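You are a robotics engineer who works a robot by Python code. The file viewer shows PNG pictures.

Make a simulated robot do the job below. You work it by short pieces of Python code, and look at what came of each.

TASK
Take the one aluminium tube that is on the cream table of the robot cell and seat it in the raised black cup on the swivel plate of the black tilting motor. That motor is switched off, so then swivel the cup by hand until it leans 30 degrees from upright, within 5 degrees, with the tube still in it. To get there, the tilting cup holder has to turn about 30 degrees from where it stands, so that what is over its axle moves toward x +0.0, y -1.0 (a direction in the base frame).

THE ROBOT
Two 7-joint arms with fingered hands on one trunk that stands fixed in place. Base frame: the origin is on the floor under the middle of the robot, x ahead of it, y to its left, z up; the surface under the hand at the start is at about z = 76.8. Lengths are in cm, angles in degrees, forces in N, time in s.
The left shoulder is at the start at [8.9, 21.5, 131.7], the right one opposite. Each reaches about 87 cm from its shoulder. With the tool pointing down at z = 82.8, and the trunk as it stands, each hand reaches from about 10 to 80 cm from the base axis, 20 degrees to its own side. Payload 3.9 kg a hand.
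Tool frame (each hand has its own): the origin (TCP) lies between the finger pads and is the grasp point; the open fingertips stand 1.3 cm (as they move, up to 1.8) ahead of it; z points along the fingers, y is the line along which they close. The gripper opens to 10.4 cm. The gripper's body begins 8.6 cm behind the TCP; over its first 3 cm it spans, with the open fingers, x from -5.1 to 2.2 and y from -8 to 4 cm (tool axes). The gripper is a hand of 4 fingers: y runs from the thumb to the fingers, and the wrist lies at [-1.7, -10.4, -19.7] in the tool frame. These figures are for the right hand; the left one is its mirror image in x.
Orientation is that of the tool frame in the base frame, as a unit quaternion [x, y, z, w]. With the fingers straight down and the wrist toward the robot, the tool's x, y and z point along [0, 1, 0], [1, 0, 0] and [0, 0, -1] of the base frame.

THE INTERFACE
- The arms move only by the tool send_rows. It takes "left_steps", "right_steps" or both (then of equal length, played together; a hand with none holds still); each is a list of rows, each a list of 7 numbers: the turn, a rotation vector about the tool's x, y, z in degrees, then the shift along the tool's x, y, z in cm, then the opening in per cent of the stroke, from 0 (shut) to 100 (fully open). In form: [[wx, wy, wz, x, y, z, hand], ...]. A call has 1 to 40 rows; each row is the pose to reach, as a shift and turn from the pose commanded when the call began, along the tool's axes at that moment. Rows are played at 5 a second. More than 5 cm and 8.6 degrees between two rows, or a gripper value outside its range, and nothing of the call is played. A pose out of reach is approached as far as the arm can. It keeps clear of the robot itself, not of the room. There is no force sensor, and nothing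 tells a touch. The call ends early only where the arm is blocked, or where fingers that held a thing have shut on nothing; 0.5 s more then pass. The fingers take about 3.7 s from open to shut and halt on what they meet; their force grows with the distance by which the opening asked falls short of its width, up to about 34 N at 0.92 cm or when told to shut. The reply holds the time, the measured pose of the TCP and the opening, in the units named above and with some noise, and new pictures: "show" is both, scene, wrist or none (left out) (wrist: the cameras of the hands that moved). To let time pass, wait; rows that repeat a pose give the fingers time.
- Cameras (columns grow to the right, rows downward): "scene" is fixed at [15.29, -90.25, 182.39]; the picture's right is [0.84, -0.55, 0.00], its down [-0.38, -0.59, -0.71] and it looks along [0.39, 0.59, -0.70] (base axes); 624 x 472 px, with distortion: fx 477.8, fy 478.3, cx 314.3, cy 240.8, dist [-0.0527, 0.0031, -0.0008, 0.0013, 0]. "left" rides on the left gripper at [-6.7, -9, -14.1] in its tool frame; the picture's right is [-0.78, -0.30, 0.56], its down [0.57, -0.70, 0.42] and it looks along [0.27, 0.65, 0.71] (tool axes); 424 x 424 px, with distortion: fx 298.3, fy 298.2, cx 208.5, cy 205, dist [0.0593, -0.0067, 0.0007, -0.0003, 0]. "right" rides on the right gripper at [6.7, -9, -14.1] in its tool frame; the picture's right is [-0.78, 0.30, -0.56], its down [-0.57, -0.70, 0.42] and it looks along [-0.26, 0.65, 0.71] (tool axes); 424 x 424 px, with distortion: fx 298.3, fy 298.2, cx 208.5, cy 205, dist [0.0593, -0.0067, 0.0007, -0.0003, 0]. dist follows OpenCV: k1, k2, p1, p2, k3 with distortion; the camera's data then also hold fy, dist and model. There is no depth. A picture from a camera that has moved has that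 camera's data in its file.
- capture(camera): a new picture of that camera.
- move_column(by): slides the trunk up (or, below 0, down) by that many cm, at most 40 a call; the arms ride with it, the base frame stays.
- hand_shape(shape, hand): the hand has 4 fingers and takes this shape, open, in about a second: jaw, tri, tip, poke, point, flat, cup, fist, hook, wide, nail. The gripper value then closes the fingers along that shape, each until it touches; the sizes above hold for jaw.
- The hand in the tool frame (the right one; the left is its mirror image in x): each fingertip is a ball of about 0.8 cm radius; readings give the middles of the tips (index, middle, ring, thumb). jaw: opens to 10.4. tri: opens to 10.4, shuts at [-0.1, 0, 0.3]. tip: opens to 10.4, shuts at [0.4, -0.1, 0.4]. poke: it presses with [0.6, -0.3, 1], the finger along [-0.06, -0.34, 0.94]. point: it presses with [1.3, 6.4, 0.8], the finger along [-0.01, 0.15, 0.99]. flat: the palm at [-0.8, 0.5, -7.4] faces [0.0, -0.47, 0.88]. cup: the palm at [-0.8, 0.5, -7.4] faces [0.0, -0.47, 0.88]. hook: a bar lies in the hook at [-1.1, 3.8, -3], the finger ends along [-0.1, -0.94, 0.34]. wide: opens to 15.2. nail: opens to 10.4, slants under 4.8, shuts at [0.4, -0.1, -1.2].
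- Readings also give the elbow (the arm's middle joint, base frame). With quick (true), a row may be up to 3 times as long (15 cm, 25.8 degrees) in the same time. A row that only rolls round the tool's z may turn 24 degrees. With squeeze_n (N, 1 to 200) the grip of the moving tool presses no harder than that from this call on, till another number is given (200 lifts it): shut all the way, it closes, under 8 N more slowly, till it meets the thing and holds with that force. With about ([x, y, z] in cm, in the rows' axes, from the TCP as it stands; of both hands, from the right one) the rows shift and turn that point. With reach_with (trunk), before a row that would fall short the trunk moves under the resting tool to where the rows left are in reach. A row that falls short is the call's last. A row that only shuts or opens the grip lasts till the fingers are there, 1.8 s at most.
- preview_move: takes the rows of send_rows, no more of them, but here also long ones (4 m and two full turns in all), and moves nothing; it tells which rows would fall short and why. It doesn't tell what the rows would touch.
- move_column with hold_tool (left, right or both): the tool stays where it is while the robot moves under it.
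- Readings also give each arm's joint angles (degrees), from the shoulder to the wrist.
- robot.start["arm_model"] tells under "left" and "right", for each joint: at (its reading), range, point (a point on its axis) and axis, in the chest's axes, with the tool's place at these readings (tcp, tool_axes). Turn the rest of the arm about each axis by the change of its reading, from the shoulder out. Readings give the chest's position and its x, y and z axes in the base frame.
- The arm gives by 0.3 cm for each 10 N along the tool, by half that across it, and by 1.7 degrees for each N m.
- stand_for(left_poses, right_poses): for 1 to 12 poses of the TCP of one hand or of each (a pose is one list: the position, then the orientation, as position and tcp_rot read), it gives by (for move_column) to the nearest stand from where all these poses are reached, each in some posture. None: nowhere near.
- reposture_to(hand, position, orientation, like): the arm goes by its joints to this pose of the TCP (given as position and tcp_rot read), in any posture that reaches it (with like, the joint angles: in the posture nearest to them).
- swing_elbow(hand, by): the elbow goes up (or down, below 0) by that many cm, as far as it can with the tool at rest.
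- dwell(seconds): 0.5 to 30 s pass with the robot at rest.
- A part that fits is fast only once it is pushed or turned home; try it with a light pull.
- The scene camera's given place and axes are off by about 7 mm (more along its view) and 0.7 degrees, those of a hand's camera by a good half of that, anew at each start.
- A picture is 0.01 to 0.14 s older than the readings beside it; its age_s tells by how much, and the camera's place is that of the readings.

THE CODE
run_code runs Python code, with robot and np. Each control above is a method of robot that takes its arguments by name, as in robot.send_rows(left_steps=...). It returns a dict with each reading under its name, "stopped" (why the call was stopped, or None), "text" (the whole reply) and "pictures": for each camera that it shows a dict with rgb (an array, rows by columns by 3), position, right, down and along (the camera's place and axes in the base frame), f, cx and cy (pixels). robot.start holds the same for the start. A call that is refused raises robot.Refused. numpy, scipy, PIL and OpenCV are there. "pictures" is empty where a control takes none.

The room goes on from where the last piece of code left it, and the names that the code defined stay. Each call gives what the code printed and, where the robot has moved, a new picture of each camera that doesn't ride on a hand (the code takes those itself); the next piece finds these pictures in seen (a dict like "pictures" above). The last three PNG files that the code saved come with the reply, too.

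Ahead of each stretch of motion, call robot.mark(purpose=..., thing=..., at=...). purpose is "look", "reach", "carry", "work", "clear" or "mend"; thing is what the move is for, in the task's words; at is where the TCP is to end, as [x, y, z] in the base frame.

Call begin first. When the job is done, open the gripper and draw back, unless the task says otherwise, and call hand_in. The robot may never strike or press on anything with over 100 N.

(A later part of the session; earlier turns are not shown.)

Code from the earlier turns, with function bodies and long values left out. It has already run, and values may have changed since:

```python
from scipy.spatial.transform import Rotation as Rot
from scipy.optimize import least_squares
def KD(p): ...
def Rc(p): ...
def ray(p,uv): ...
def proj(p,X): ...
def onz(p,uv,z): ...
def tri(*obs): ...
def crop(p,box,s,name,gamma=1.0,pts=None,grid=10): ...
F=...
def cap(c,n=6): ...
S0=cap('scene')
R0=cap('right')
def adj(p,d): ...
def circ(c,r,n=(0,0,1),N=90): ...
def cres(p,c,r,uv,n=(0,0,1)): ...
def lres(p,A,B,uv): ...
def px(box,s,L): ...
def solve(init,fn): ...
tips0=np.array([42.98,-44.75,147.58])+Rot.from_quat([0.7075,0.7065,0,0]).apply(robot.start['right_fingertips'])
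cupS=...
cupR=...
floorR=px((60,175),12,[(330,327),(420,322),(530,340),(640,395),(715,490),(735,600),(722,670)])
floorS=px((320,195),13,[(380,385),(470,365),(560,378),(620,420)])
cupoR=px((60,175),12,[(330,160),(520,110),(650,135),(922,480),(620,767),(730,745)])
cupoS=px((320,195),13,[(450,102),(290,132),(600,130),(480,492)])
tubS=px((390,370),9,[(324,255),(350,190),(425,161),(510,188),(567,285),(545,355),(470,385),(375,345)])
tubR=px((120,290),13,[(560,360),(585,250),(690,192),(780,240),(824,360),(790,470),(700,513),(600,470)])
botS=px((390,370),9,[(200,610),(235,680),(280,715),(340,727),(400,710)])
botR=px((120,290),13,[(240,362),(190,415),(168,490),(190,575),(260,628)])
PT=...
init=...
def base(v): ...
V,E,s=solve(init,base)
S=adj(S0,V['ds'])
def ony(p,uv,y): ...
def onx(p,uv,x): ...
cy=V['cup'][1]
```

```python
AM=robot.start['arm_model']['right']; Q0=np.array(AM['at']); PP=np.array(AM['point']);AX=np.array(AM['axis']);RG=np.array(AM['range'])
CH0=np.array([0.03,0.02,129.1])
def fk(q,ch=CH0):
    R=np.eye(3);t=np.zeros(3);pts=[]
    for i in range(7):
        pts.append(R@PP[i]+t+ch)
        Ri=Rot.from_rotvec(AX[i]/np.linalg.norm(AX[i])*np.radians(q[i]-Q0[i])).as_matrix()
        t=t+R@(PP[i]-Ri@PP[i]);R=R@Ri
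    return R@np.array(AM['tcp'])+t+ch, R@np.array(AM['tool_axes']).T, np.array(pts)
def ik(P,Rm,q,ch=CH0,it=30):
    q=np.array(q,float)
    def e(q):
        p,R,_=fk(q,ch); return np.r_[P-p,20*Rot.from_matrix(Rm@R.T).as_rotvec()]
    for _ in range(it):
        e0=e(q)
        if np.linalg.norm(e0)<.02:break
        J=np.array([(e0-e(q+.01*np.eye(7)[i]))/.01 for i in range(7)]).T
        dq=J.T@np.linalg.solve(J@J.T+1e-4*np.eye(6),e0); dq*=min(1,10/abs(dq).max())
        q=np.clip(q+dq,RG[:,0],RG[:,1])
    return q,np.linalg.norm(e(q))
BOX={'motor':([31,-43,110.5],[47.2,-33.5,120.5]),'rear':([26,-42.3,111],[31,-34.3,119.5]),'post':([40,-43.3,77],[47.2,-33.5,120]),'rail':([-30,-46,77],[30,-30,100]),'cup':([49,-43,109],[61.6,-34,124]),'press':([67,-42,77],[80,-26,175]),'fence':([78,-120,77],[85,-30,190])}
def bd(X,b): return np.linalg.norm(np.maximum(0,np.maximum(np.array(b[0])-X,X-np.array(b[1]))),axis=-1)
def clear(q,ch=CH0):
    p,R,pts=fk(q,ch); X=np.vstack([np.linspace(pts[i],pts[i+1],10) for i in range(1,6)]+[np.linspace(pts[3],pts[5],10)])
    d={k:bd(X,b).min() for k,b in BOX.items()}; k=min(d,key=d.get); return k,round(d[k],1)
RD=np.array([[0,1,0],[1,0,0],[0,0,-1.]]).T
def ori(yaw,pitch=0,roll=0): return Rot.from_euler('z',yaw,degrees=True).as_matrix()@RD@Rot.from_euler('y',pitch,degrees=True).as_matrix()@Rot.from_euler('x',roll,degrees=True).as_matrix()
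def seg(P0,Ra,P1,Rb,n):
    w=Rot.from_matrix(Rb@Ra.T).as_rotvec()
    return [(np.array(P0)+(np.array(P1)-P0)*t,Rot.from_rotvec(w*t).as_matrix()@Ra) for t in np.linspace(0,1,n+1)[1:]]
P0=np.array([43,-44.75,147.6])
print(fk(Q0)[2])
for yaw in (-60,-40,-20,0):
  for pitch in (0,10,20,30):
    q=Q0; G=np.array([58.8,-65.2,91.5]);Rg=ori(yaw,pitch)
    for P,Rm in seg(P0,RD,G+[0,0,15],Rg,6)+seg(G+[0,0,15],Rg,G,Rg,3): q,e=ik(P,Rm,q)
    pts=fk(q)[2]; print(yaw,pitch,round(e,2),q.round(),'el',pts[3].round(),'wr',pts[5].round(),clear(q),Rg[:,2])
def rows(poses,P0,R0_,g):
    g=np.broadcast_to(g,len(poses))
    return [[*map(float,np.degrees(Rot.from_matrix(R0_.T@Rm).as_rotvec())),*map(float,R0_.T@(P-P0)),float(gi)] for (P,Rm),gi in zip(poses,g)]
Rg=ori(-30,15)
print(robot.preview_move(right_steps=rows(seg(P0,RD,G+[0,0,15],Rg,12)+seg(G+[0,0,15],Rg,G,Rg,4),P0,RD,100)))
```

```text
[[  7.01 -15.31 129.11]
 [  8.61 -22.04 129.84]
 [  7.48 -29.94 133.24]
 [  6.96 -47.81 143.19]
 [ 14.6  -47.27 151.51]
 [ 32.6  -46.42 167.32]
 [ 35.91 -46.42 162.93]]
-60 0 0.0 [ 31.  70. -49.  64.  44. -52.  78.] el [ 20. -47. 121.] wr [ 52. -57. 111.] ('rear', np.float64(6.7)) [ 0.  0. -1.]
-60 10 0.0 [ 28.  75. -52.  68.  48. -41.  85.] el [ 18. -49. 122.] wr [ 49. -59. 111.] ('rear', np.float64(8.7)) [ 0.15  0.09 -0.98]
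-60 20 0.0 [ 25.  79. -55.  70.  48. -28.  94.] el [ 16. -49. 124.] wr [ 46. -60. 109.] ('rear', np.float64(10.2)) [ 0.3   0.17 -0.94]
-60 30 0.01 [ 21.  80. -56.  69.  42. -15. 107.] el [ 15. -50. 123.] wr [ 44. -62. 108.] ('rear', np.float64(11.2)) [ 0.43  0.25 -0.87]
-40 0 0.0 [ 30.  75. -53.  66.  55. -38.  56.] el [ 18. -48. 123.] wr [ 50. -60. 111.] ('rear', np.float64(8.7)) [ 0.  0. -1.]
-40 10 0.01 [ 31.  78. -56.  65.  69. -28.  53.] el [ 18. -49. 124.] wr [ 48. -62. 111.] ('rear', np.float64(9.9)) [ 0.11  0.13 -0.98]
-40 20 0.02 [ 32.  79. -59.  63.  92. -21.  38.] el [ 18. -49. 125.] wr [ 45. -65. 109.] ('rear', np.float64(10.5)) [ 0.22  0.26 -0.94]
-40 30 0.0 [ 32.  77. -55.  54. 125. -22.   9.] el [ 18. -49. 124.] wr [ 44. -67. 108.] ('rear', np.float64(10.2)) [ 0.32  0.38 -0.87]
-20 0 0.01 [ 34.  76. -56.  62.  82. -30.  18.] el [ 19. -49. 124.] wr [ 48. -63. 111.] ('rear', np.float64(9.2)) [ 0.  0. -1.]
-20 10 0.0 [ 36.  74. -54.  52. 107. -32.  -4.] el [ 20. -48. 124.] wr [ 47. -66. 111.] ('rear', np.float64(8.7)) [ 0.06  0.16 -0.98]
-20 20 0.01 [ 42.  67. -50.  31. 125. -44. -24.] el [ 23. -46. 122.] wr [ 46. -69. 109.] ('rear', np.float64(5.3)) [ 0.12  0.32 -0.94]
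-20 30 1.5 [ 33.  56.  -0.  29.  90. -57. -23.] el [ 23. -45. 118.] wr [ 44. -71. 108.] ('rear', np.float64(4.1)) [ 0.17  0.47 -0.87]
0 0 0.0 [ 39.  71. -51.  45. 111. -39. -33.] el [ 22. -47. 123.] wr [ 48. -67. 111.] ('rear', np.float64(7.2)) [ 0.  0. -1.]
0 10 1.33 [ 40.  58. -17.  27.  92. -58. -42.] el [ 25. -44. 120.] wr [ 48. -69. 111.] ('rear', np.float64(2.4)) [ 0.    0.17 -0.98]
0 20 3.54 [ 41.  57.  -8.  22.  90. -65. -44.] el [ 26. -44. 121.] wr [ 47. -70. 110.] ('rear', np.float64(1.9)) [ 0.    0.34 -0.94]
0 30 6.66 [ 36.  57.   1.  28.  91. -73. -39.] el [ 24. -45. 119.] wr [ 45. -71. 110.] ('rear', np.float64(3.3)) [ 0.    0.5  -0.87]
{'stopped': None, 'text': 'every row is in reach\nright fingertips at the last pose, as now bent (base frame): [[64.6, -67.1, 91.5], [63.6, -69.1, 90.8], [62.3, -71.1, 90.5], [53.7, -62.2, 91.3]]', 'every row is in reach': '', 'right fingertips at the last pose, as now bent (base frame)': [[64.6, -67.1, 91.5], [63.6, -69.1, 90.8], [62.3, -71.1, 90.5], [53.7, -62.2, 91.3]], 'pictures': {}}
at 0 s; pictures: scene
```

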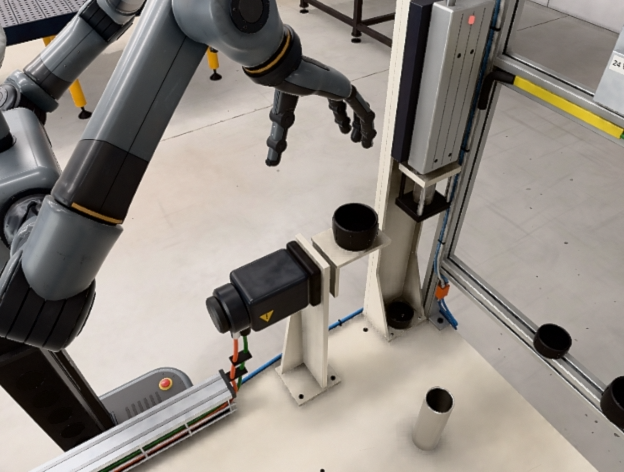

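```python
pts=fk(Q0)[2]
X=np.vstack([np.linspace(pts[i],pts[i+1],12) for i in range(6)])
rings=np.vstack([circ(p,5,p-S['position'],40) for p in pts[1:]])
crop(S0,(0,0,400,400),2,'a.png',0.7,pts=proj(S,np.vstack([X,rings])),grid=50)
def manifold(P,Rm,q,ch,n=10,step=8):
    out=[q]
    for sg in (1,-1):
        qq=q.copy();prev=None
        for k in range(n):
            p,R,pt=fk(qq,ch)
            J=[]
            for i in range(7):
                p2,R2,_=fk(qq+.01*np.eye(7)[i],ch);J.append(np.r_[p2-p,20*Rot.from_matrix(R2@R.T).as_rotvec()])
            nv=np.linalg.svd(np.array(J).T)[2][-1]
            if prev is None: nv=nv*sg*np.sign(nv[2])
            elif nv@prev<0: nv=-nv
            prev=nv; qq,e=ik(P,Rm,qq+step*nv,ch)
            if e>.1:break
            out=out+[qq] if sg>0 else [qq]+out
    return out
for dz in (0,6):
  ch=CH0+[0,0,dz]
  for yaw,pitch in ((-40,0),(-45,15),(-50,25),(-60,40)):
    q=Q0;Rg=ori(yaw,pitch)
    for P,Rm in seg(P0+[0,0,dz],RD,G+[0,0,15],Rg,6)+seg(G+[0,0,15],Rg,G,Rg,3): q,e=ik(P,Rm,q,ch)
    print(dz,yaw,pitch,round(e,1))
    for qq in manifold(G,Rg,q,ch,9,10)[::3]: print('   ',qq.round(),fk(qq,ch)[2][3].round(),clear(qq,ch))
```

```text
0 -40 0 0.0
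    [  72.   78. -124.   68.   68.  -16.   79.] [ 24. -47. 131.] ('motor', np.float64(9.1))
    [  58.   81. -100.   68.   65.  -24.   71.] [ 22. -48. 129.] ('motor', np.float64(9.3))
    [ 43.  80. -76.  67.  61. -31.  64.] [ 20. -49. 126.] ('rear', np.float64(9.3))
    [ 30.  75. -53.  66.  55. -38.  56.] [ 18. -48. 123.] ('rear', np.float64(8.7))
    [ 22.  66. -30.  64.  46. -45.  47.] [ 18. -47. 118.] ('rear', np.float64(7.9))
    [ 19.  54. -10.  62.  35. -53.  36.] [ 18. -45. 114.] ('rear', np.float64(5.4))
    [ 22.  42.   9.  59.  21. -58.  24.] [ 20. -41. 111.] ('rear', np.float64(2.0))
0 -45 15 0.0
    [  69.   80. -125.   67.   70.   -3.   90.] [ 23. -48. 131.] ('motor', np.float64(10.2))
    [  58.   83. -105.   68.   75.  -10.   76.] [ 21. -48. 129.] ('motor', np.float64(10.5))
    [ 43.  82. -81.  67.  73. -17.  68.] [ 19. -49. 127.] ('rear', np.float64(10.5))
    [ 30.  79. -57.  67.  68. -25.  62.] [ 17. -49. 124.] ('rear', np.float64(10.3))
    [ 19.  72. -34.  65.  61. -33.  53.] [ 16. -49. 120.] ('rear', np.float64(9.9))
    [ 15.  60. -13.  64.  51. -42.  43.] [ 16. -47. 116.] ('rear', np.float64(8.5))
    [ 16.  48.   6.  62.  38. -51.  32.] [ 17. -43. 112.] ('rear', np.float64(5.3))
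0 -50 25 0.0
    [  50.   83. -102.   64.   37.    2.  122.] [ 19. -49. 128.] ('rear', np.float64(10.9))
    [ 50.  84. -99.  67.  57.  -2. 101.] [ 19. -49. 128.] ('rear', np.float64(11.0))
    [ 42.  84. -84.  68.  69.  -8.  83.] [ 18. -49. 127.] ('rear', np.float64(11.0))
    [ 28.  81. -61.  68.  70. -15.  72.] [ 16. -50. 125.] ('rear', np.float64(11.0))
    [ 17.  75. -38.  67.  66. -24.  62.] [ 15. -49. 121.] ('rear', np.float64(11.0))
    [ 11.  64. -16.  65.  58. -33.  52.] [ 14. -48. 117.] ('rear', np.float64(10.2))
    [ 12.  51.   4.  64.  47. -43.  40.] [ 15. -45. 112.] ('rear', np.float64(7.5))
0 -60 40 0.0
    [ 13.  74. -45.  53. -26.   7. 172.] [ 13. -49. 120.] ('rear', np.float64(11.8))
    [ 14.  76. -49.  57. -10.   4. 160.] [ 14. -49. 121.] ('rear', np.float64(11.9))
    [ 14.  77. -51.  61.  11.  -0. 140.] [ 14. -50. 121.] ('rear', np.float64(12.0))
    [ 13.  76. -46.  65.  30.  -4. 118.] [ 13. -50. 121.] ('rear', np.float64(12.2))
    [  9.  73. -34.  67.  45. -10.  96.] [ 12. -49. 119.] ('rear', np.float64(12.2))
    [  5.  65. -17.  68.  51. -19.  77.] [ 12. -48. 116.] ('rear', np.float64(11.5))
    [  4.  53.   1.  68.  49. -29.  59.] [ 12. -45. 112.] ('rail', np.float64(9.6))
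6 -40 0 0.0
    [  65.   68. -128.   56.   66.   -9.   89.] [ 26. -45. 133.] ('motor', np.float64(8.6))
    [  54.   71. -105.   57.   65.  -17.   75.] [ 24. -46. 131.] ('motor', np.float64(8.7))
    [ 42.  71. -81.  56.  60. -24.  66.] [ 22. -47. 128.] ('motor', np.float64(8.4))
    [ 32.  67. -57.  55.  54. -31.  56.] [ 20. -47. 125.] ('rear', np.float64(7.3))
    [ 25.  59. -34.  53.  44. -38.  46.] [ 20. -45. 122.] ('rear', np.float64(5.5))
    [ 23.  49. -12.  50.  32. -44.  34.] [ 20. -43. 119.] ('rear', np.float64(3.2))
    [ 25.  38.   8.  47.  18. -48.  22.] [ 22. -39. 116.] ('rear', np.float64(0.1))
6 -45 15 0.0
    [  56.   72. -117.   55.   61.    1.   99.] [ 24. -47. 131.] ('motor', np.float64(9.6))
    [  53.   73. -108.   56.   76.   -4.   79.] [ 23. -47. 131.] ('motor', np.float64(9.7))
    [ 42.  73. -85.  56.  75. -12.  67.] [ 21. -47. 129.] ('motor', np.float64(9.8))
    [ 31.  70. -61.  55.  69. -20.  58.] [ 19. -47. 126.] ('rear', np.float64(8.9))
    [ 22.  63. -37.  54.  61. -28.  48.] [ 18. -46. 123.] ('rear', np.float64(7.7))
    [ 19.  54. -15.  52.  50. -36.  38.] [ 18. -44. 120.] ('rear', np.float64(5.9))
    [ 20.  43.   6.  50.  37. -43.  26.] [ 20. -41. 117.] ('rear', np.float64(2.9))
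6 -50 25 0.0
    [ 39.  73. -92.  50.  35.   5. 121.] [ 20. -48. 128.] ('rear', np.float64(9.8))
    [ 41.  73. -93.  54.  56.   2. 101.] [ 21. -48. 129.] ('rear', np.float64(10.1))
    [ 40.  74. -87.  56.  73.  -3.  79.] [ 20. -48. 129.] ('rear', np.float64(10.1))
    [ 30.  72. -65.  56.  75. -10.  65.] [ 19. -48. 127.] ('rear', np.float64(9.6))
    [ 21.  66. -42.  55.  69. -19.  55.] [ 17. -47. 124.] ('rear', np.float64(8.9))
    [ 16.  57. -19.  53.  60. -28.  44.] [ 17. -45. 120.] ('rear', np.float64(7.7))
    [ 16.  46.   2.  52.  48. -36.  33.] [ 18. -43. 117.] ('rear', np.float64(5.2))
6 -60 40 0.0
    [ 14.  57. -27.  36. -42.  14. 165.] [ 16. -45. 119.] ('rear', np.float64(8.3))
    [ 15.  61. -39.  40. -19.   9. 154.] [ 15. -46. 121.] ('rear', np.float64(9.0))
    [ 16.  63. -47.  46.   4.   5. 138.] [ 15. -47. 122.] ('rear', np.float64(9.4))
    [ 16.  65. -48.  51.  25.   1. 118.] [ 15. -47. 122.] ('rear', np.float64(9.7))
    [ 15.  65. -43.  54.  44.  -3.  96.] [ 15. -47. 122.] ('rear', np.float64(9.8))
    [ 12.  61. -29.  56.  56. -10.  74.] [ 15. -46. 121.] ('rear', np.float64(9.6))
    [ 10.  52. -10.  56.  56. -19.  56.] [ 14. -45. 118.] ('rear', np.float64(8.3))
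at 0 s; pictures: a.png
```

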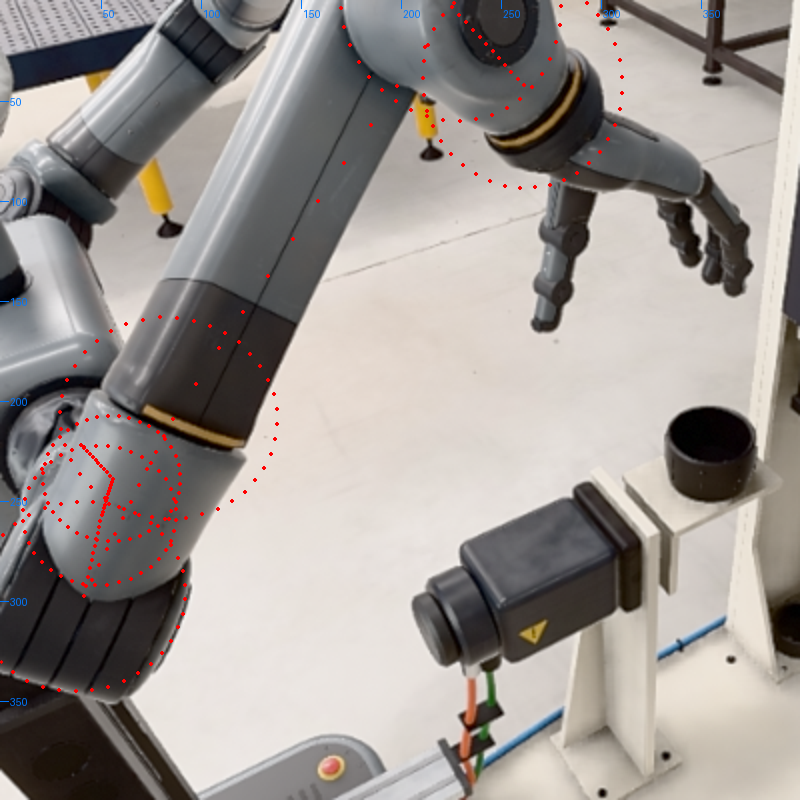

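```python
def pose(r): return np.array(r['right_position'],float),Rot.from_quat(r['right_tcp_rot']).as_matrix()
def show(r):
    print(r['stopped'],{k:v for k,v in r.items() if k.startswith('right') or k in('time_s','chest position')})
    print('clear',clear(np.array(r['right_joint angles']),np.array(r['chest position'])))
def ease(n):
    t=np.linspace(0,1,n+1)[1:]; return 0.25*t+0.75*(0.5-0.5*np.cos(np.pi*t))
def bez(C,Ra,Rb,n):
    from math import comb
    C=np.array(C,float);m=len(C)-1;T=np.linspace(0,1,300)
    B=sum(np.outer(comb(m,i)*T**i*(1-T)**(m-i),C[i]) for i in range(m+1))
    L=np.r_[0,np.cumsum(np.linalg.norm(np.diff(B,axis=0),axis=1)+1e-9)];L/=L[-1]
    w=Rot.from_matrix(Rb@Ra.T).as_rotvec()
    return [(np.array([np.interp(s,L,B[:,k]) for k in range(3)]),Rot.from_rotvec(w*s).as_matrix()@Ra) for s in ease(n)]
CP,CR=np.array([43.0,-44.75,147.6]),RD.copy()
def go(poses,g,**kw):
    global CP,CR,last
    last=robot.send_rows(right_steps=rows(poses,CP,CR,g),**kw)
    CP,CR=poses[-1]; show(last); p,Rm=pose(last)
    print('err',p-CP,np.degrees(Rot.from_matrix(Rm@CR.T).as_rotvec()))
    if last['stopped']: print(last['text'])
    return last
Rg=ori(-42,15); A=np.array([58.8,-65.2,102.])
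robot.mark(purpose='reach',thing='aluminium tube',at=[58.8,-65.2,92.4])
r=robot.hand_shape(shape='tri',hand='right'); show(r)
path=bez([CP,[54,-62,138],[58.8,-65.2,120],A],CR,Rg,18)
go(path,100)
S1=cap('scene',1);R1=cap('right',1)
crop(R1,(0,0,424,424),2,'a.png',1,grid=50)
```

```text
None {'time_s': 0.9, 'right_position': [42.97, -44.76, 147.59], 'right_tcp_rot': [0.708, 0.706, 0.0, 0.0], 'right_opening': 10.41, 'right_shape': 'tri', 'right_fingertips': [[1.22, 5.94, 0.29], [-1.13, 5.96, 0.43], [-2.97, -0.61, -5.11], [-0.03, -5.99, 0.09]], 'right_joint angles': [51.2, 116.8, -6.1, 96.3, 113.7, -94.4, 17.0], 'right_elbow': [7.04, -47.77, 143.1], 'chest position': [0.02, 0.02, 129.14]}
clear ('rear', np.float64(23.2))
None {'time_s': 5.1, 'right_position': [58.69, -65.37, 102.21], 'right_tcp_rot': [0.905, 0.404, 0.118, -0.053], 'right_opening': 10.39, 'right_shape': 'tri', 'right_fingertips': [[1.22, 5.94, 0.29], [-1.13, 5.96, 0.43], [-3.05, -0.7, -5.42], [-0.03, -5.99, 0.09]], 'right_joint angles': [24.0, 88.2, -39.4, 75.8, 76.9, -36.8, 50.1], 'right_elbow': [14.47, -50.59, 128.15], "right joints allow a turn about the tool's z of": [80.0, -50.0], 'chest position': [0.02, 0.03, 129.14]}
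clear ('rear', np.float64(13.8))
err [-0.11 -0.17  0.21] [-0.07  0.11  0.12]
at 5 s; pictures: scene, a.png
```

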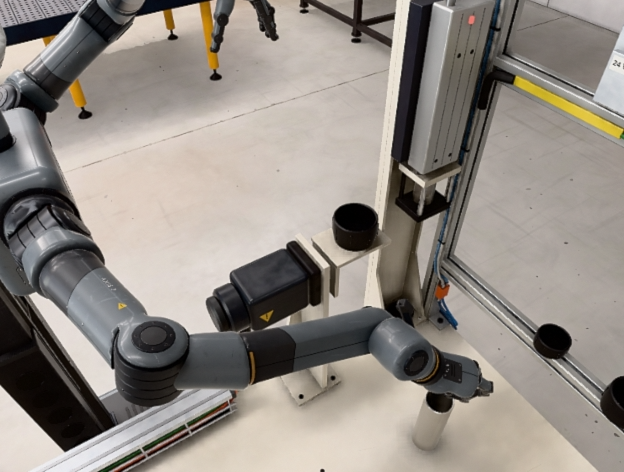

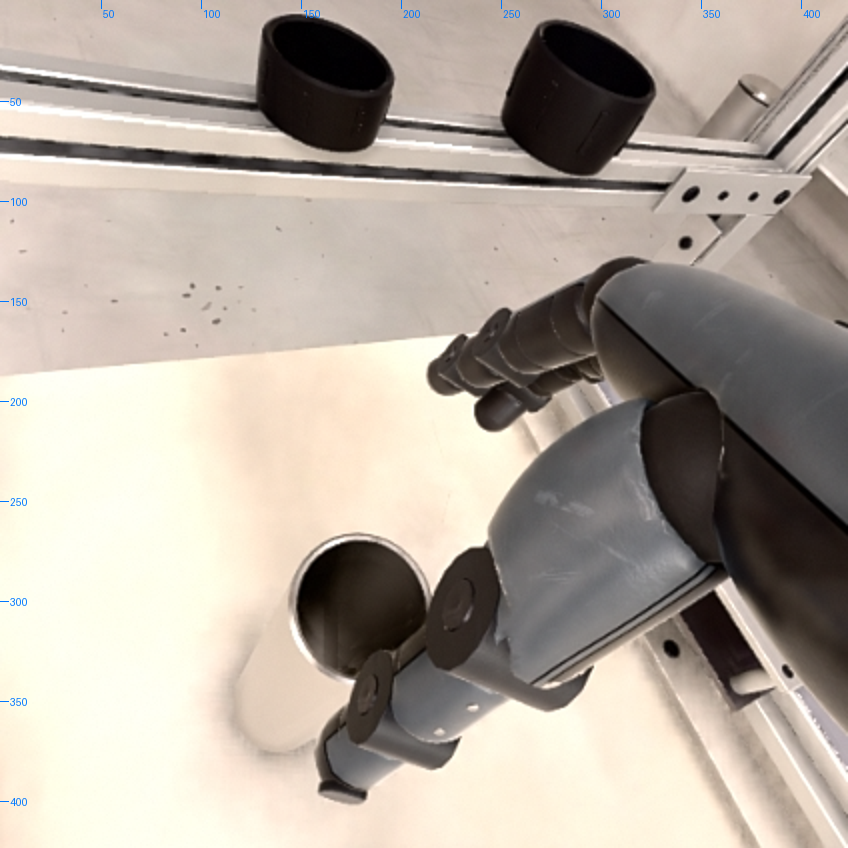

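```python
from scipy.ndimage import map_coordinates,gaussian_filter1d
def edges(p,P,closed=True,w=4,sign=0,sel=None):
    g=p['rgb'].mean(2);P=np.array(P);T=(np.roll(P,-1,0)-np.roll(P,1,0)) if closed else np.gradient(P,axis=0)
    N=np.c_[T[:,1],-T[:,0]];N/=np.linalg.norm(N,axis=1)[:,None]
    if closed and ((P-P.mean(0))*N).sum()<0:N=-N
    s=np.arange(-w,w+.01,.1);out=[]
    for q,n in zip(P,N):
        if sel and not sel(q):continue
        X=q+np.outer(s,n);d=gaussian_filter1d(map_coordinates(g,[X[:,1],X[:,0]],order=3),4,order=1)
        d=abs(d) if sign==0 else d*sign
        out.append(X[np.argmax(d)])
    return np.array(out)
R=adj(R1,V['dr'])
pr=proj(R,circ([*V['tube'],V['zt']],V['rt'],N=24))
tubR1=edges(R1,pr,sign=1,w=6,sel=lambda q:q[0]+q[1]<505)
crop(R1,(100,255,230,385),7,'a.png',1,pts=np.vstack([pr,tubR1,proj(R,circ([*V['tube'],76.8],2.9,N=24))]))
crop(R1,(110,0,350,100),4,'b.png',.6,pts=proj(R,V['cup2']))
crop(S1,(520,310,624,440),7,'c.png',.6)
```

```text
at 5 s; pictures: a.png, b.png, c.png
```

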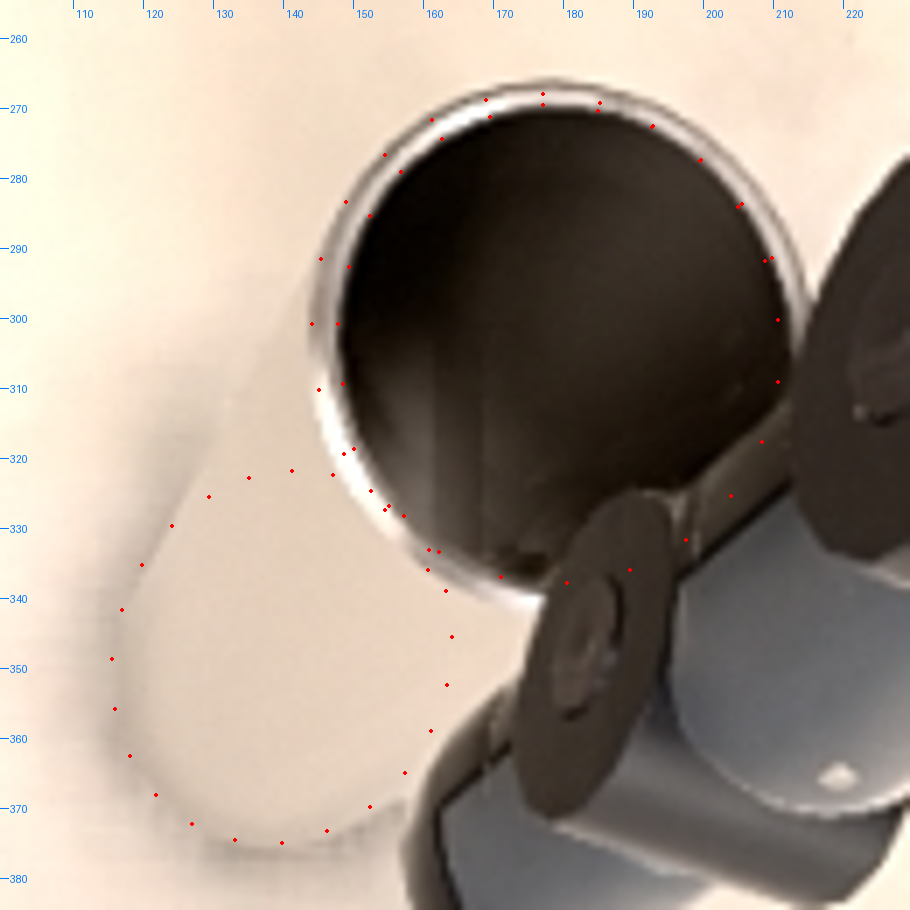

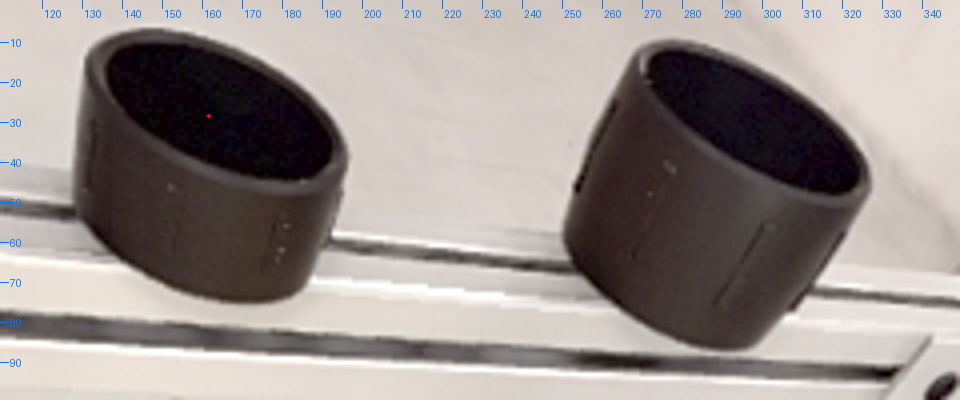

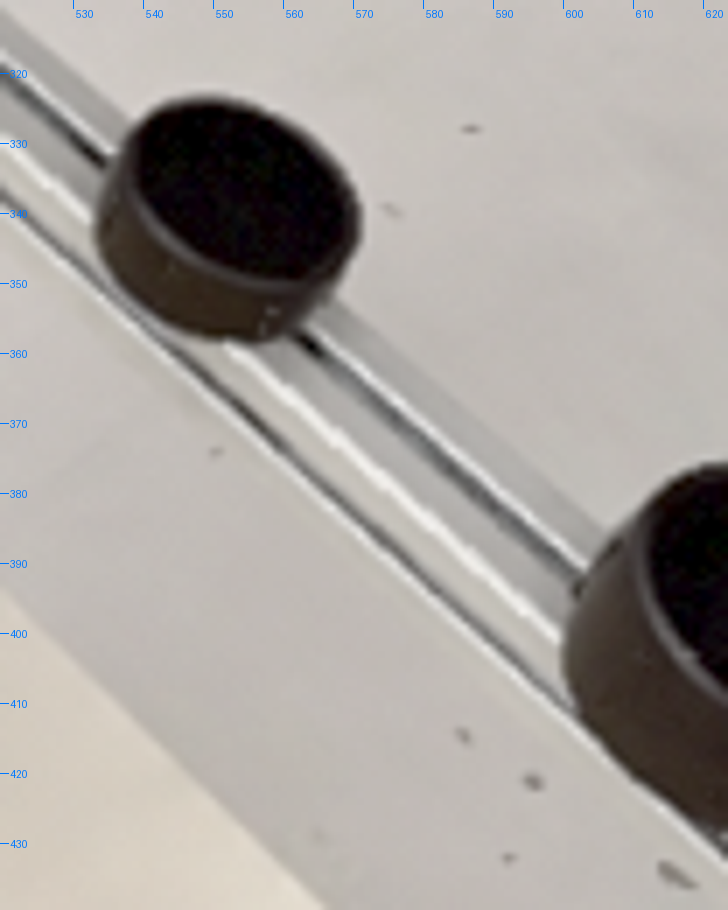

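```python
tubR1o=px((100,255),7,[(310,320),(340,205),(430,110),(550,78),(670,107),(765,195),(370,510)])
botR1=px((100,255),7,[(113,660),(140,770),(200,832),(280,850),(360,835)])
def f1(v):
    o=base(v);R=adj(R1,v['dr']);tx,ty=v['tube']
    o+=[cres(R,[tx,ty,v['zt']],v['rt'],tubR1)/.7,cres(R,[tx,ty,v['zt']],v['rto'],tubR1o)/.7,cres(R,[tx,ty,v['zb']],v['rto'],botR1)/1.,(proj(R,v['cup2'])-(163.5,27.3))/1.5]
    return o
V,E,s=solve(V,f1)
for k in V: print(k,np.round(V[k],2),np.round(E[k],2))
print(s.cost,len(s.fun))
Rg=ori(-46,20)
xh=Rg[:,0].copy();xh[2]=0;xh/=np.linalg.norm(xh)
G=np.array([*V['tube'],V['zt']-2.1])-0.12*xh
print(G)
go(bez([CP,G+[0,0,5],G+[.05,.08,-.1]],CR,Rg,7),85)
R2=cap('right',1);crop(R2,(0,0,424,424),2,'a.png',.8,grid=50)
```

```text
ds [-0.12  0.68  0.04 -0.71  0.06  0.26] [0.19 0.29 0.15 0.35 0.26 0.29]
dr [ 0.36  0.25  0.08 -0.29  0.02 -0.01] [0.1  0.13 0.2  0.12 0.1  0.19]
cup [ 55.87 -38.37] [0.14 0.12]
zr 123.75 0.14
ri 3.7 0.03
ro 4.12 0.04
zf 119.14 0.29
rf 3.56 0.13
zs 119.42 0.27
tube [ 58.58 -65.32] [0.12 0.11]
zt 94.73 0.21
rt 2.65 0.03
rto 2.95 0.04
zb 76.94 0.26
plx 48.96 0.16
plx1 61.45 0.28
plw 4.41 0.08
plz 118.7 0.22
bolt [ 35.48 -58.88] [0.19 0.21]
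up+- [ 47.03 -43.27 120.4 ] [0.24 0.2  0.45]
up++ [ 46.84 -33.5  120.6 ] [0.27 0.24 0.54]
cup2 [ 82.82 -69.96 102.68] [0.42 0.24 0.31]
yel0 [ 80.38 -46.38 147.05] [0.46 0.23 0.24]
30.748144803375844 160
[ 58.49 -65.4   92.63]
None {'time_s': 6.9, 'right_position': [58.6, -65.46, 92.42], 'right_tcp_rot': [0.913, 0.369, 0.159, -0.067], 'right_opening': 8.9, 'right_shape': 'tri', 'right_fingertips': [[1.2, 5.12, 0.41], [-1.14, 5.15, 0.38], [-3.05, -0.7, -5.42], [0.02, -5.29, 0.39]], 'right_joint angles': [21.6, 78.3, -43.9, 67.7, 71.1, -25.8, 56.6], 'right_elbow': [15.46, -49.62, 123.07], "right joints allow a turn about the tool's z of": [70.0, 0.0], 'chest position': [0.04, 0.01, 129.14]}
clear ('rear', np.float64(11.1))
err [ 0.06 -0.14 -0.11] [0.12 0.29 0.06]
at 7 s; pictures: scene, a.png
```

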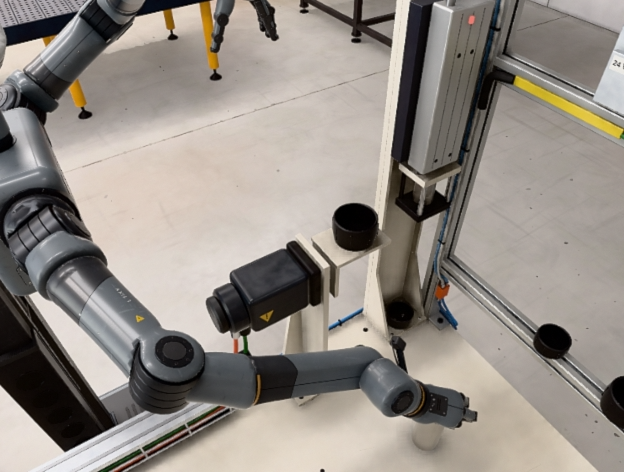

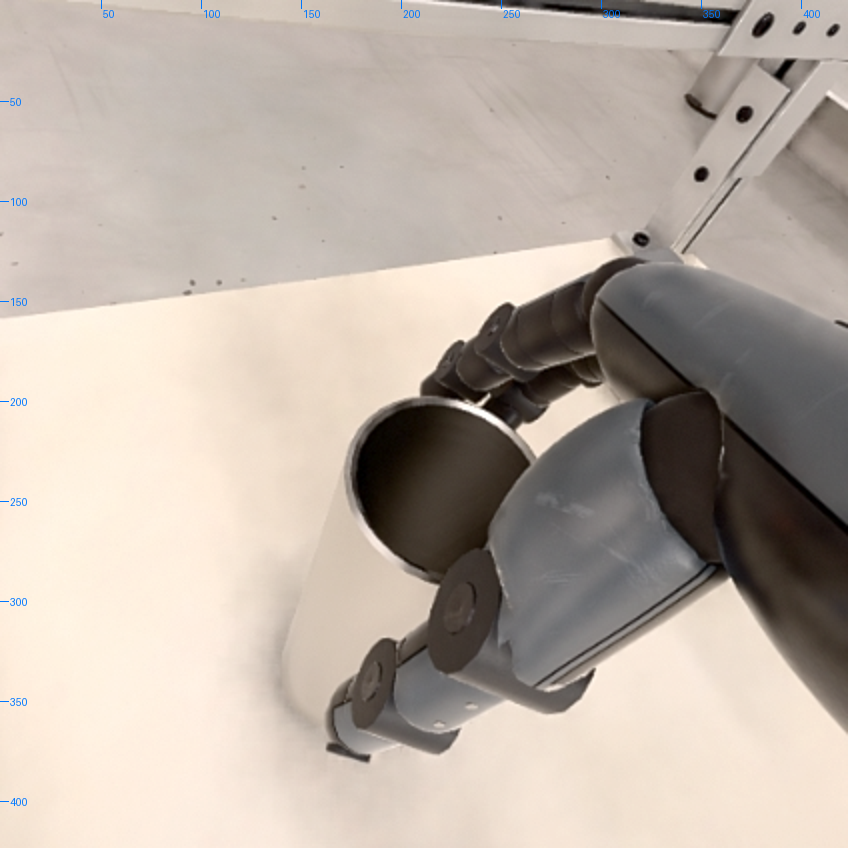

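```python
R=adj(R2,V['dr'])
pr=proj(R,circ([*V['tube'],V['zt']],V['rt'],N=30))
tubR2=edges(R2,pr,sign=1,w=6,sel=lambda q:q[0]+q[1]<485)
def f2(v):
    return f1(v)+[cres(adj(R2,v['dr']),[*v['tube'],v['zt']],v['rt'],tubR2)/1.]
V,E,s=solve(V,f2)
for k in ('ds','dr','tube','zt','rt','rto','zb','cup','zr'): print(k,np.round(V[k],2),np.round(E[k],2))
p,Rm=pose(last); off=Rm.T@(np.array([*V['tube'],p[2]-.35])-p);print(off,s.cost)
if abs(off[0])<.4 and abs(off[1])<.5:
    go([(CP,CR)]*2,0,squeeze_n=20)
    R3=cap('right',1);crop(R3,(100,130,350,400),4,'a.png',.8,grid=20,pts=proj(adj(R3,V['dr']),np.vstack([circ([*V['tube'],V['zt']],V['rt'],N=30),circ([*V['tube'],V['zb']],V['rto'],N=30)])))
```

```text
ds [-0.2   0.65 -0.03 -0.76  0.17  0.07] [0.19 0.29 0.15 0.36 0.26 0.26]
dr [ 0.35  0.25 -0.11 -0.28 -0.01 -0.19] [0.1  0.13 0.2  0.12 0.1  0.18]
tube [ 58.62 -65.32] [0.12 0.11]
zt 94.56 0.15
rt 2.68 0.02
rto 2.98 0.03
zb 76.77 0.23
cup [ 55.95 -38.29] [0.14 0.11]
zr 123.67 0.12
[-0.01 -0.09  0.37] 48.31710913182881
None {'time_s': 9.6, 'right_position': [58.61, -65.48, 92.44], 'right_tcp_rot': [0.913, 0.369, 0.159, -0.066], 'right_opening': 4.78, 'right_shape': 'tri', 'right_fingertips': [[0.97, 3.32, 0.4], [-1.1, 3.13, 0.41], [-2.99, -0.68, -6.22], [0.01, -3.38, 0.25]], 'right_joint angles': [21.6, 78.3, -43.9, 67.7, 71.0, -25.8, 56.7], 'right_elbow': [15.46, -49.62, 123.07], "right joints allow a turn about the tool's z of": [70.0, 0.0], 'chest position': [0.04, -0.0, 129.14]}
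clear ('rear', np.float64(11.1))
err [ 0.07 -0.16 -0.09] [0.01 0.25 0.05]
at 10 s; pictures: scene, a.png
```

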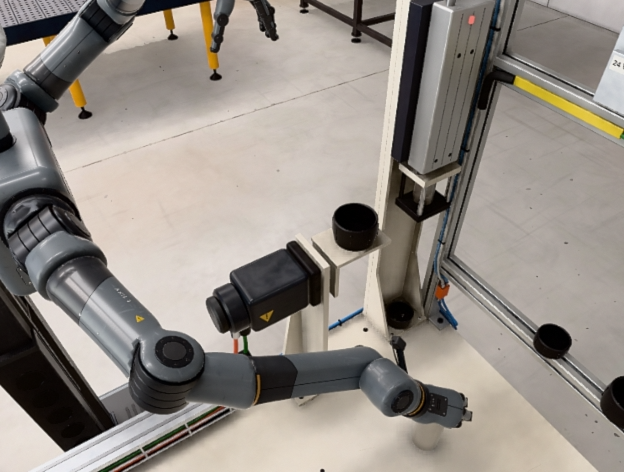

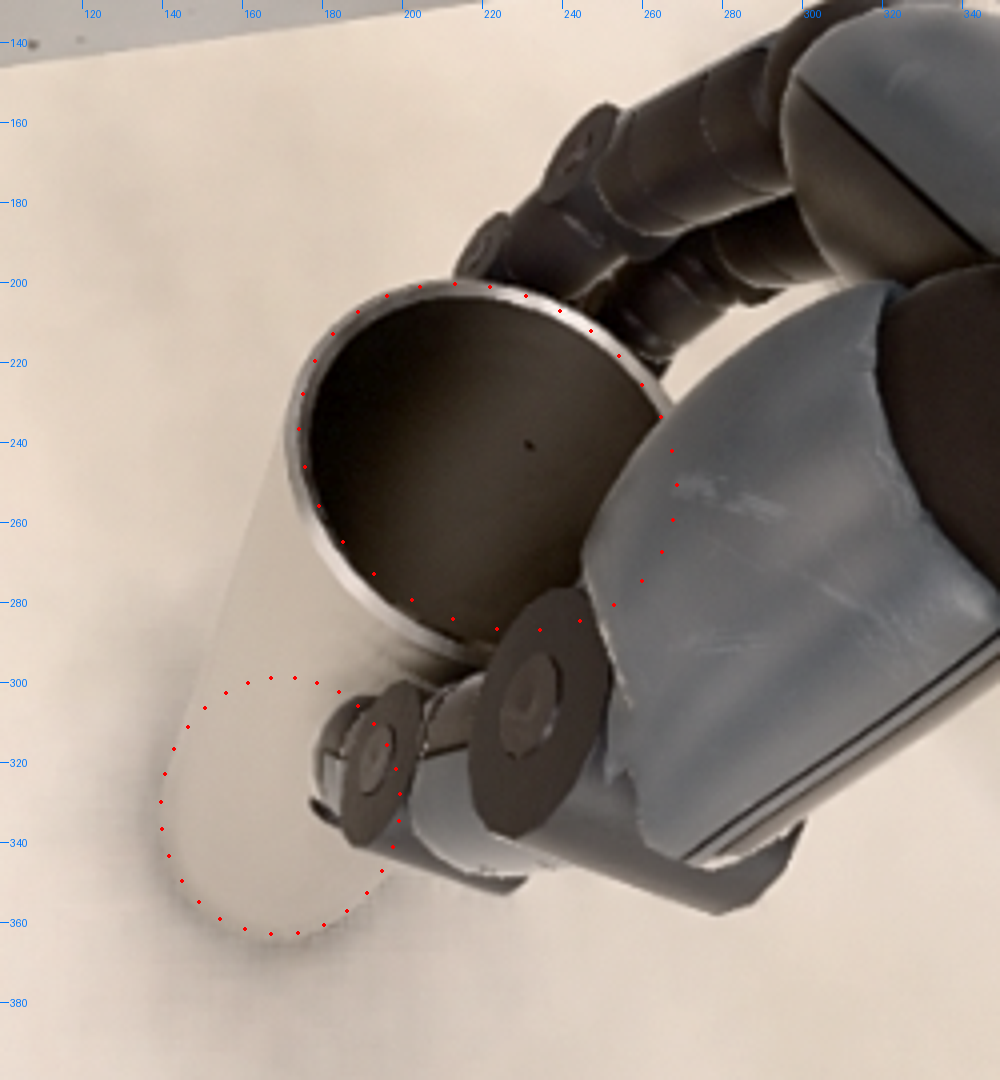

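```python
S=adj(S0,V['ds']);print('tower foot',onz(S,(388,342),76.8),onz(S,(363,312),76.8))
Pg,Rgm=pose(last)
Rp=ori(-30,20);B=np.array([55.95,-38.6,142.8])
path=bez([CP,CP+[0,0,30],[56,-68,150],[56,-52,147],B],CR,Rp,26)
print(np.array([p for p,_ in path])[12:])
pv=robot.preview_move(right_steps=rows(path,CP,CR,0));print(pv['text'])
if 'every row is in reach' in pv['text']:
    robot.mark(purpose='carry',thing='aluminium tube',at=[55.95,-38.7,134.9])
    go(path,0)
    S4=cap('scene',1);R4=cap('right',1)
    crop(R4,(0,0,424,424),2,'a.png',.8,grid=50);crop(S4,(290,70,430,280),5,'b.png',.8)
```

```text
tower foot [ 67.51 -41.13  76.8 ] [ 67.87 -29.84  76.8 ]
[[ 57.45 -64.31 128.46]
 [ 57.21 -63.54 132.32]
 [ 56.96 -62.38 136.03]
 [ 56.71 -60.69 139.42]
 [ 56.46 -58.34 142.21]
 [ 56.26 -55.4  144.04]
 [ 56.13 -52.27 144.89]
 [ 56.05 -49.28 145.03]
 [ 56.   -46.59 144.77]
 [ 55.98 -44.25 144.34]
 [ 55.97 -42.28 143.87]
 [ 55.96 -40.68 143.43]
 [ 55.95 -39.45 143.06]
 [ 55.95 -38.6  142.8 ]]
every row is in reach
right fingertips at the last pose, as now bent (base frame): [[59.4, -39.4, 142.7], [58.2, -41.0, 142.0], [52.9, -42.6, 147.5], [53.1, -36.9, 142.4]]
None {'time_s': 15.8, 'right_position': [56.12, -38.78, 142.67], 'right_tcp_rot': [0.854, 0.491, 0.151, -0.087], 'right_opening': 4.68, 'right_shape': 'tri', 'right_fingertips': [[0.97, 3.32, 0.4], [-1.1, 3.13, 0.41], [-3.01, -0.46, -6.39], [0.14, -3.37, 0.35]], 'right_joint angles': [65.9, 92.9, -22.3, 101.2, 86.4, -92.4, 63.7], 'right_elbow': [17.43, -48.7, 137.44], "right joints allow a turn about the tool's z of": [100.0, -110.0], 'chest position': [0.08, 0.01, 129.09]}
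clear ('rear', np.float64(19.3))
err [ 0.17 -0.18 -0.13] [ 0.06 -0.02 -0.2 ]
at 16 s; pictures: scene, a.png, b.png
```

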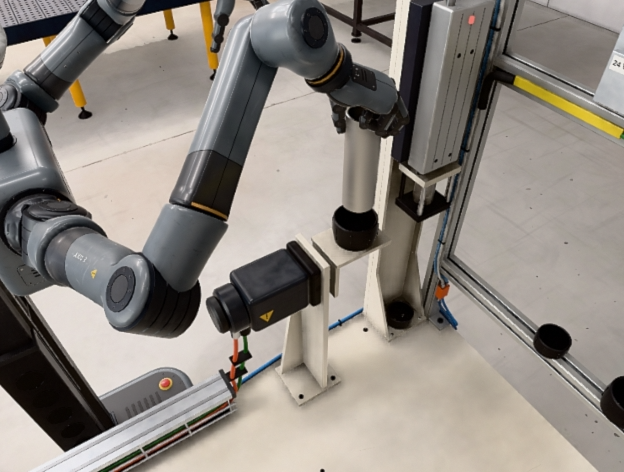

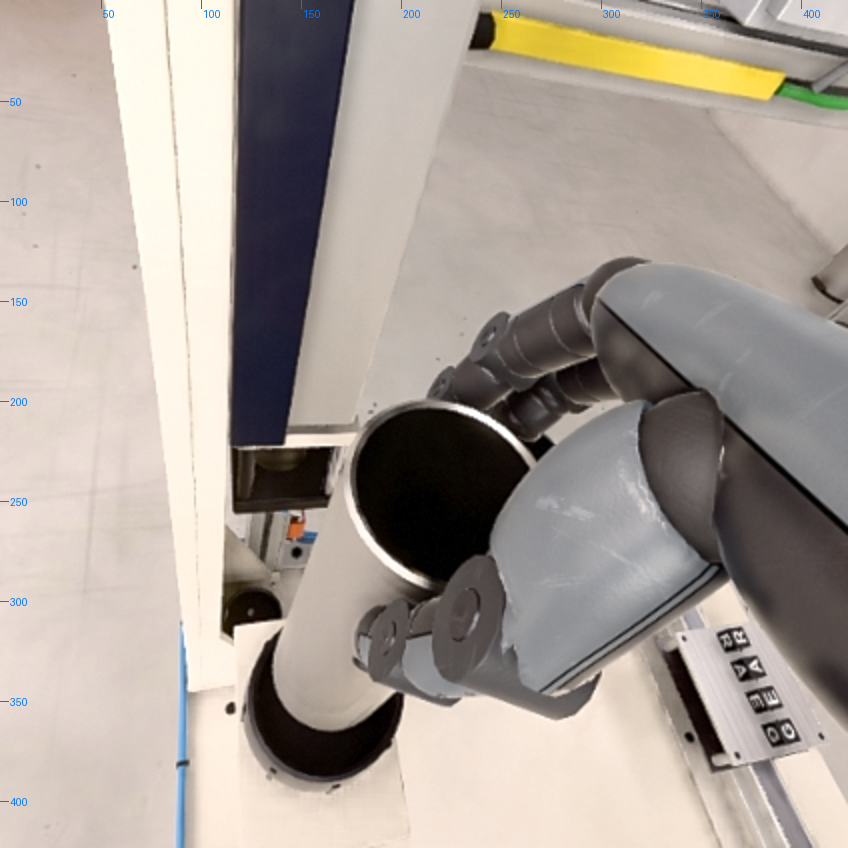

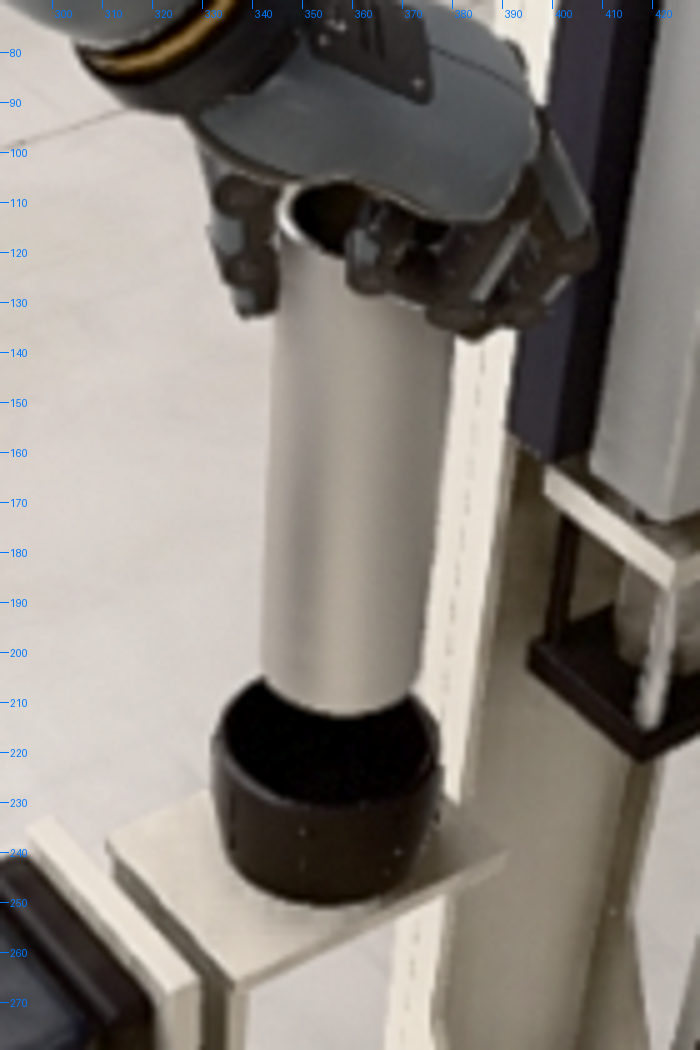

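```python
P4,Rm4=pose(last);S=adj(S4,V['ds']);R=adj(R4,V['dr'])
tb=P4+Rm4@Rgm.T@(np.array([*V['tube'],V['zb']])-Pg); tt=P4+Rm4@Rgm.T@(np.array([*V['tube'],V['zt']])-Pg)
print(tb,tt)
eb4R=edges(R4,proj(R,circ(tb,V['rto'],N=40)),sign=-1,w=6,sel=lambda q:q[1]>325 and q[0]<190)
eb4S=edges(S4,proj(S,circ(tb,V['rto'],N=40)),sign=-1,w=4,sel=lambda q:q[1]>207.5)
et4R=edges(R4,proj(R,circ(tt,V['rt'],N=30)),sign=1,w=6,sel=lambda q:q[0]+q[1]<485)
ec4R=edges(R4,proj(R,circ([*V['cup'],V['zr']],V['ri'],N=40)),sign=1,w=1.5,sel=lambda q:q[1]>358 or q[0]<132)
crop(R4,(110,295,220,424),8,'a.png',.5,pts=np.vstack([eb4R,proj(R,circ([*V['cup'],V['zr']],V['ri'],N=40))]))
crop(S4,(320,170,400,260),10,'b.png',.6,pts=np.vstack([eb4S]))
```

```text
[ 56.15 -38.59 127.  ] [ 56.07 -38.63 144.79]
at 16 s; pictures: a.png, b.png
```

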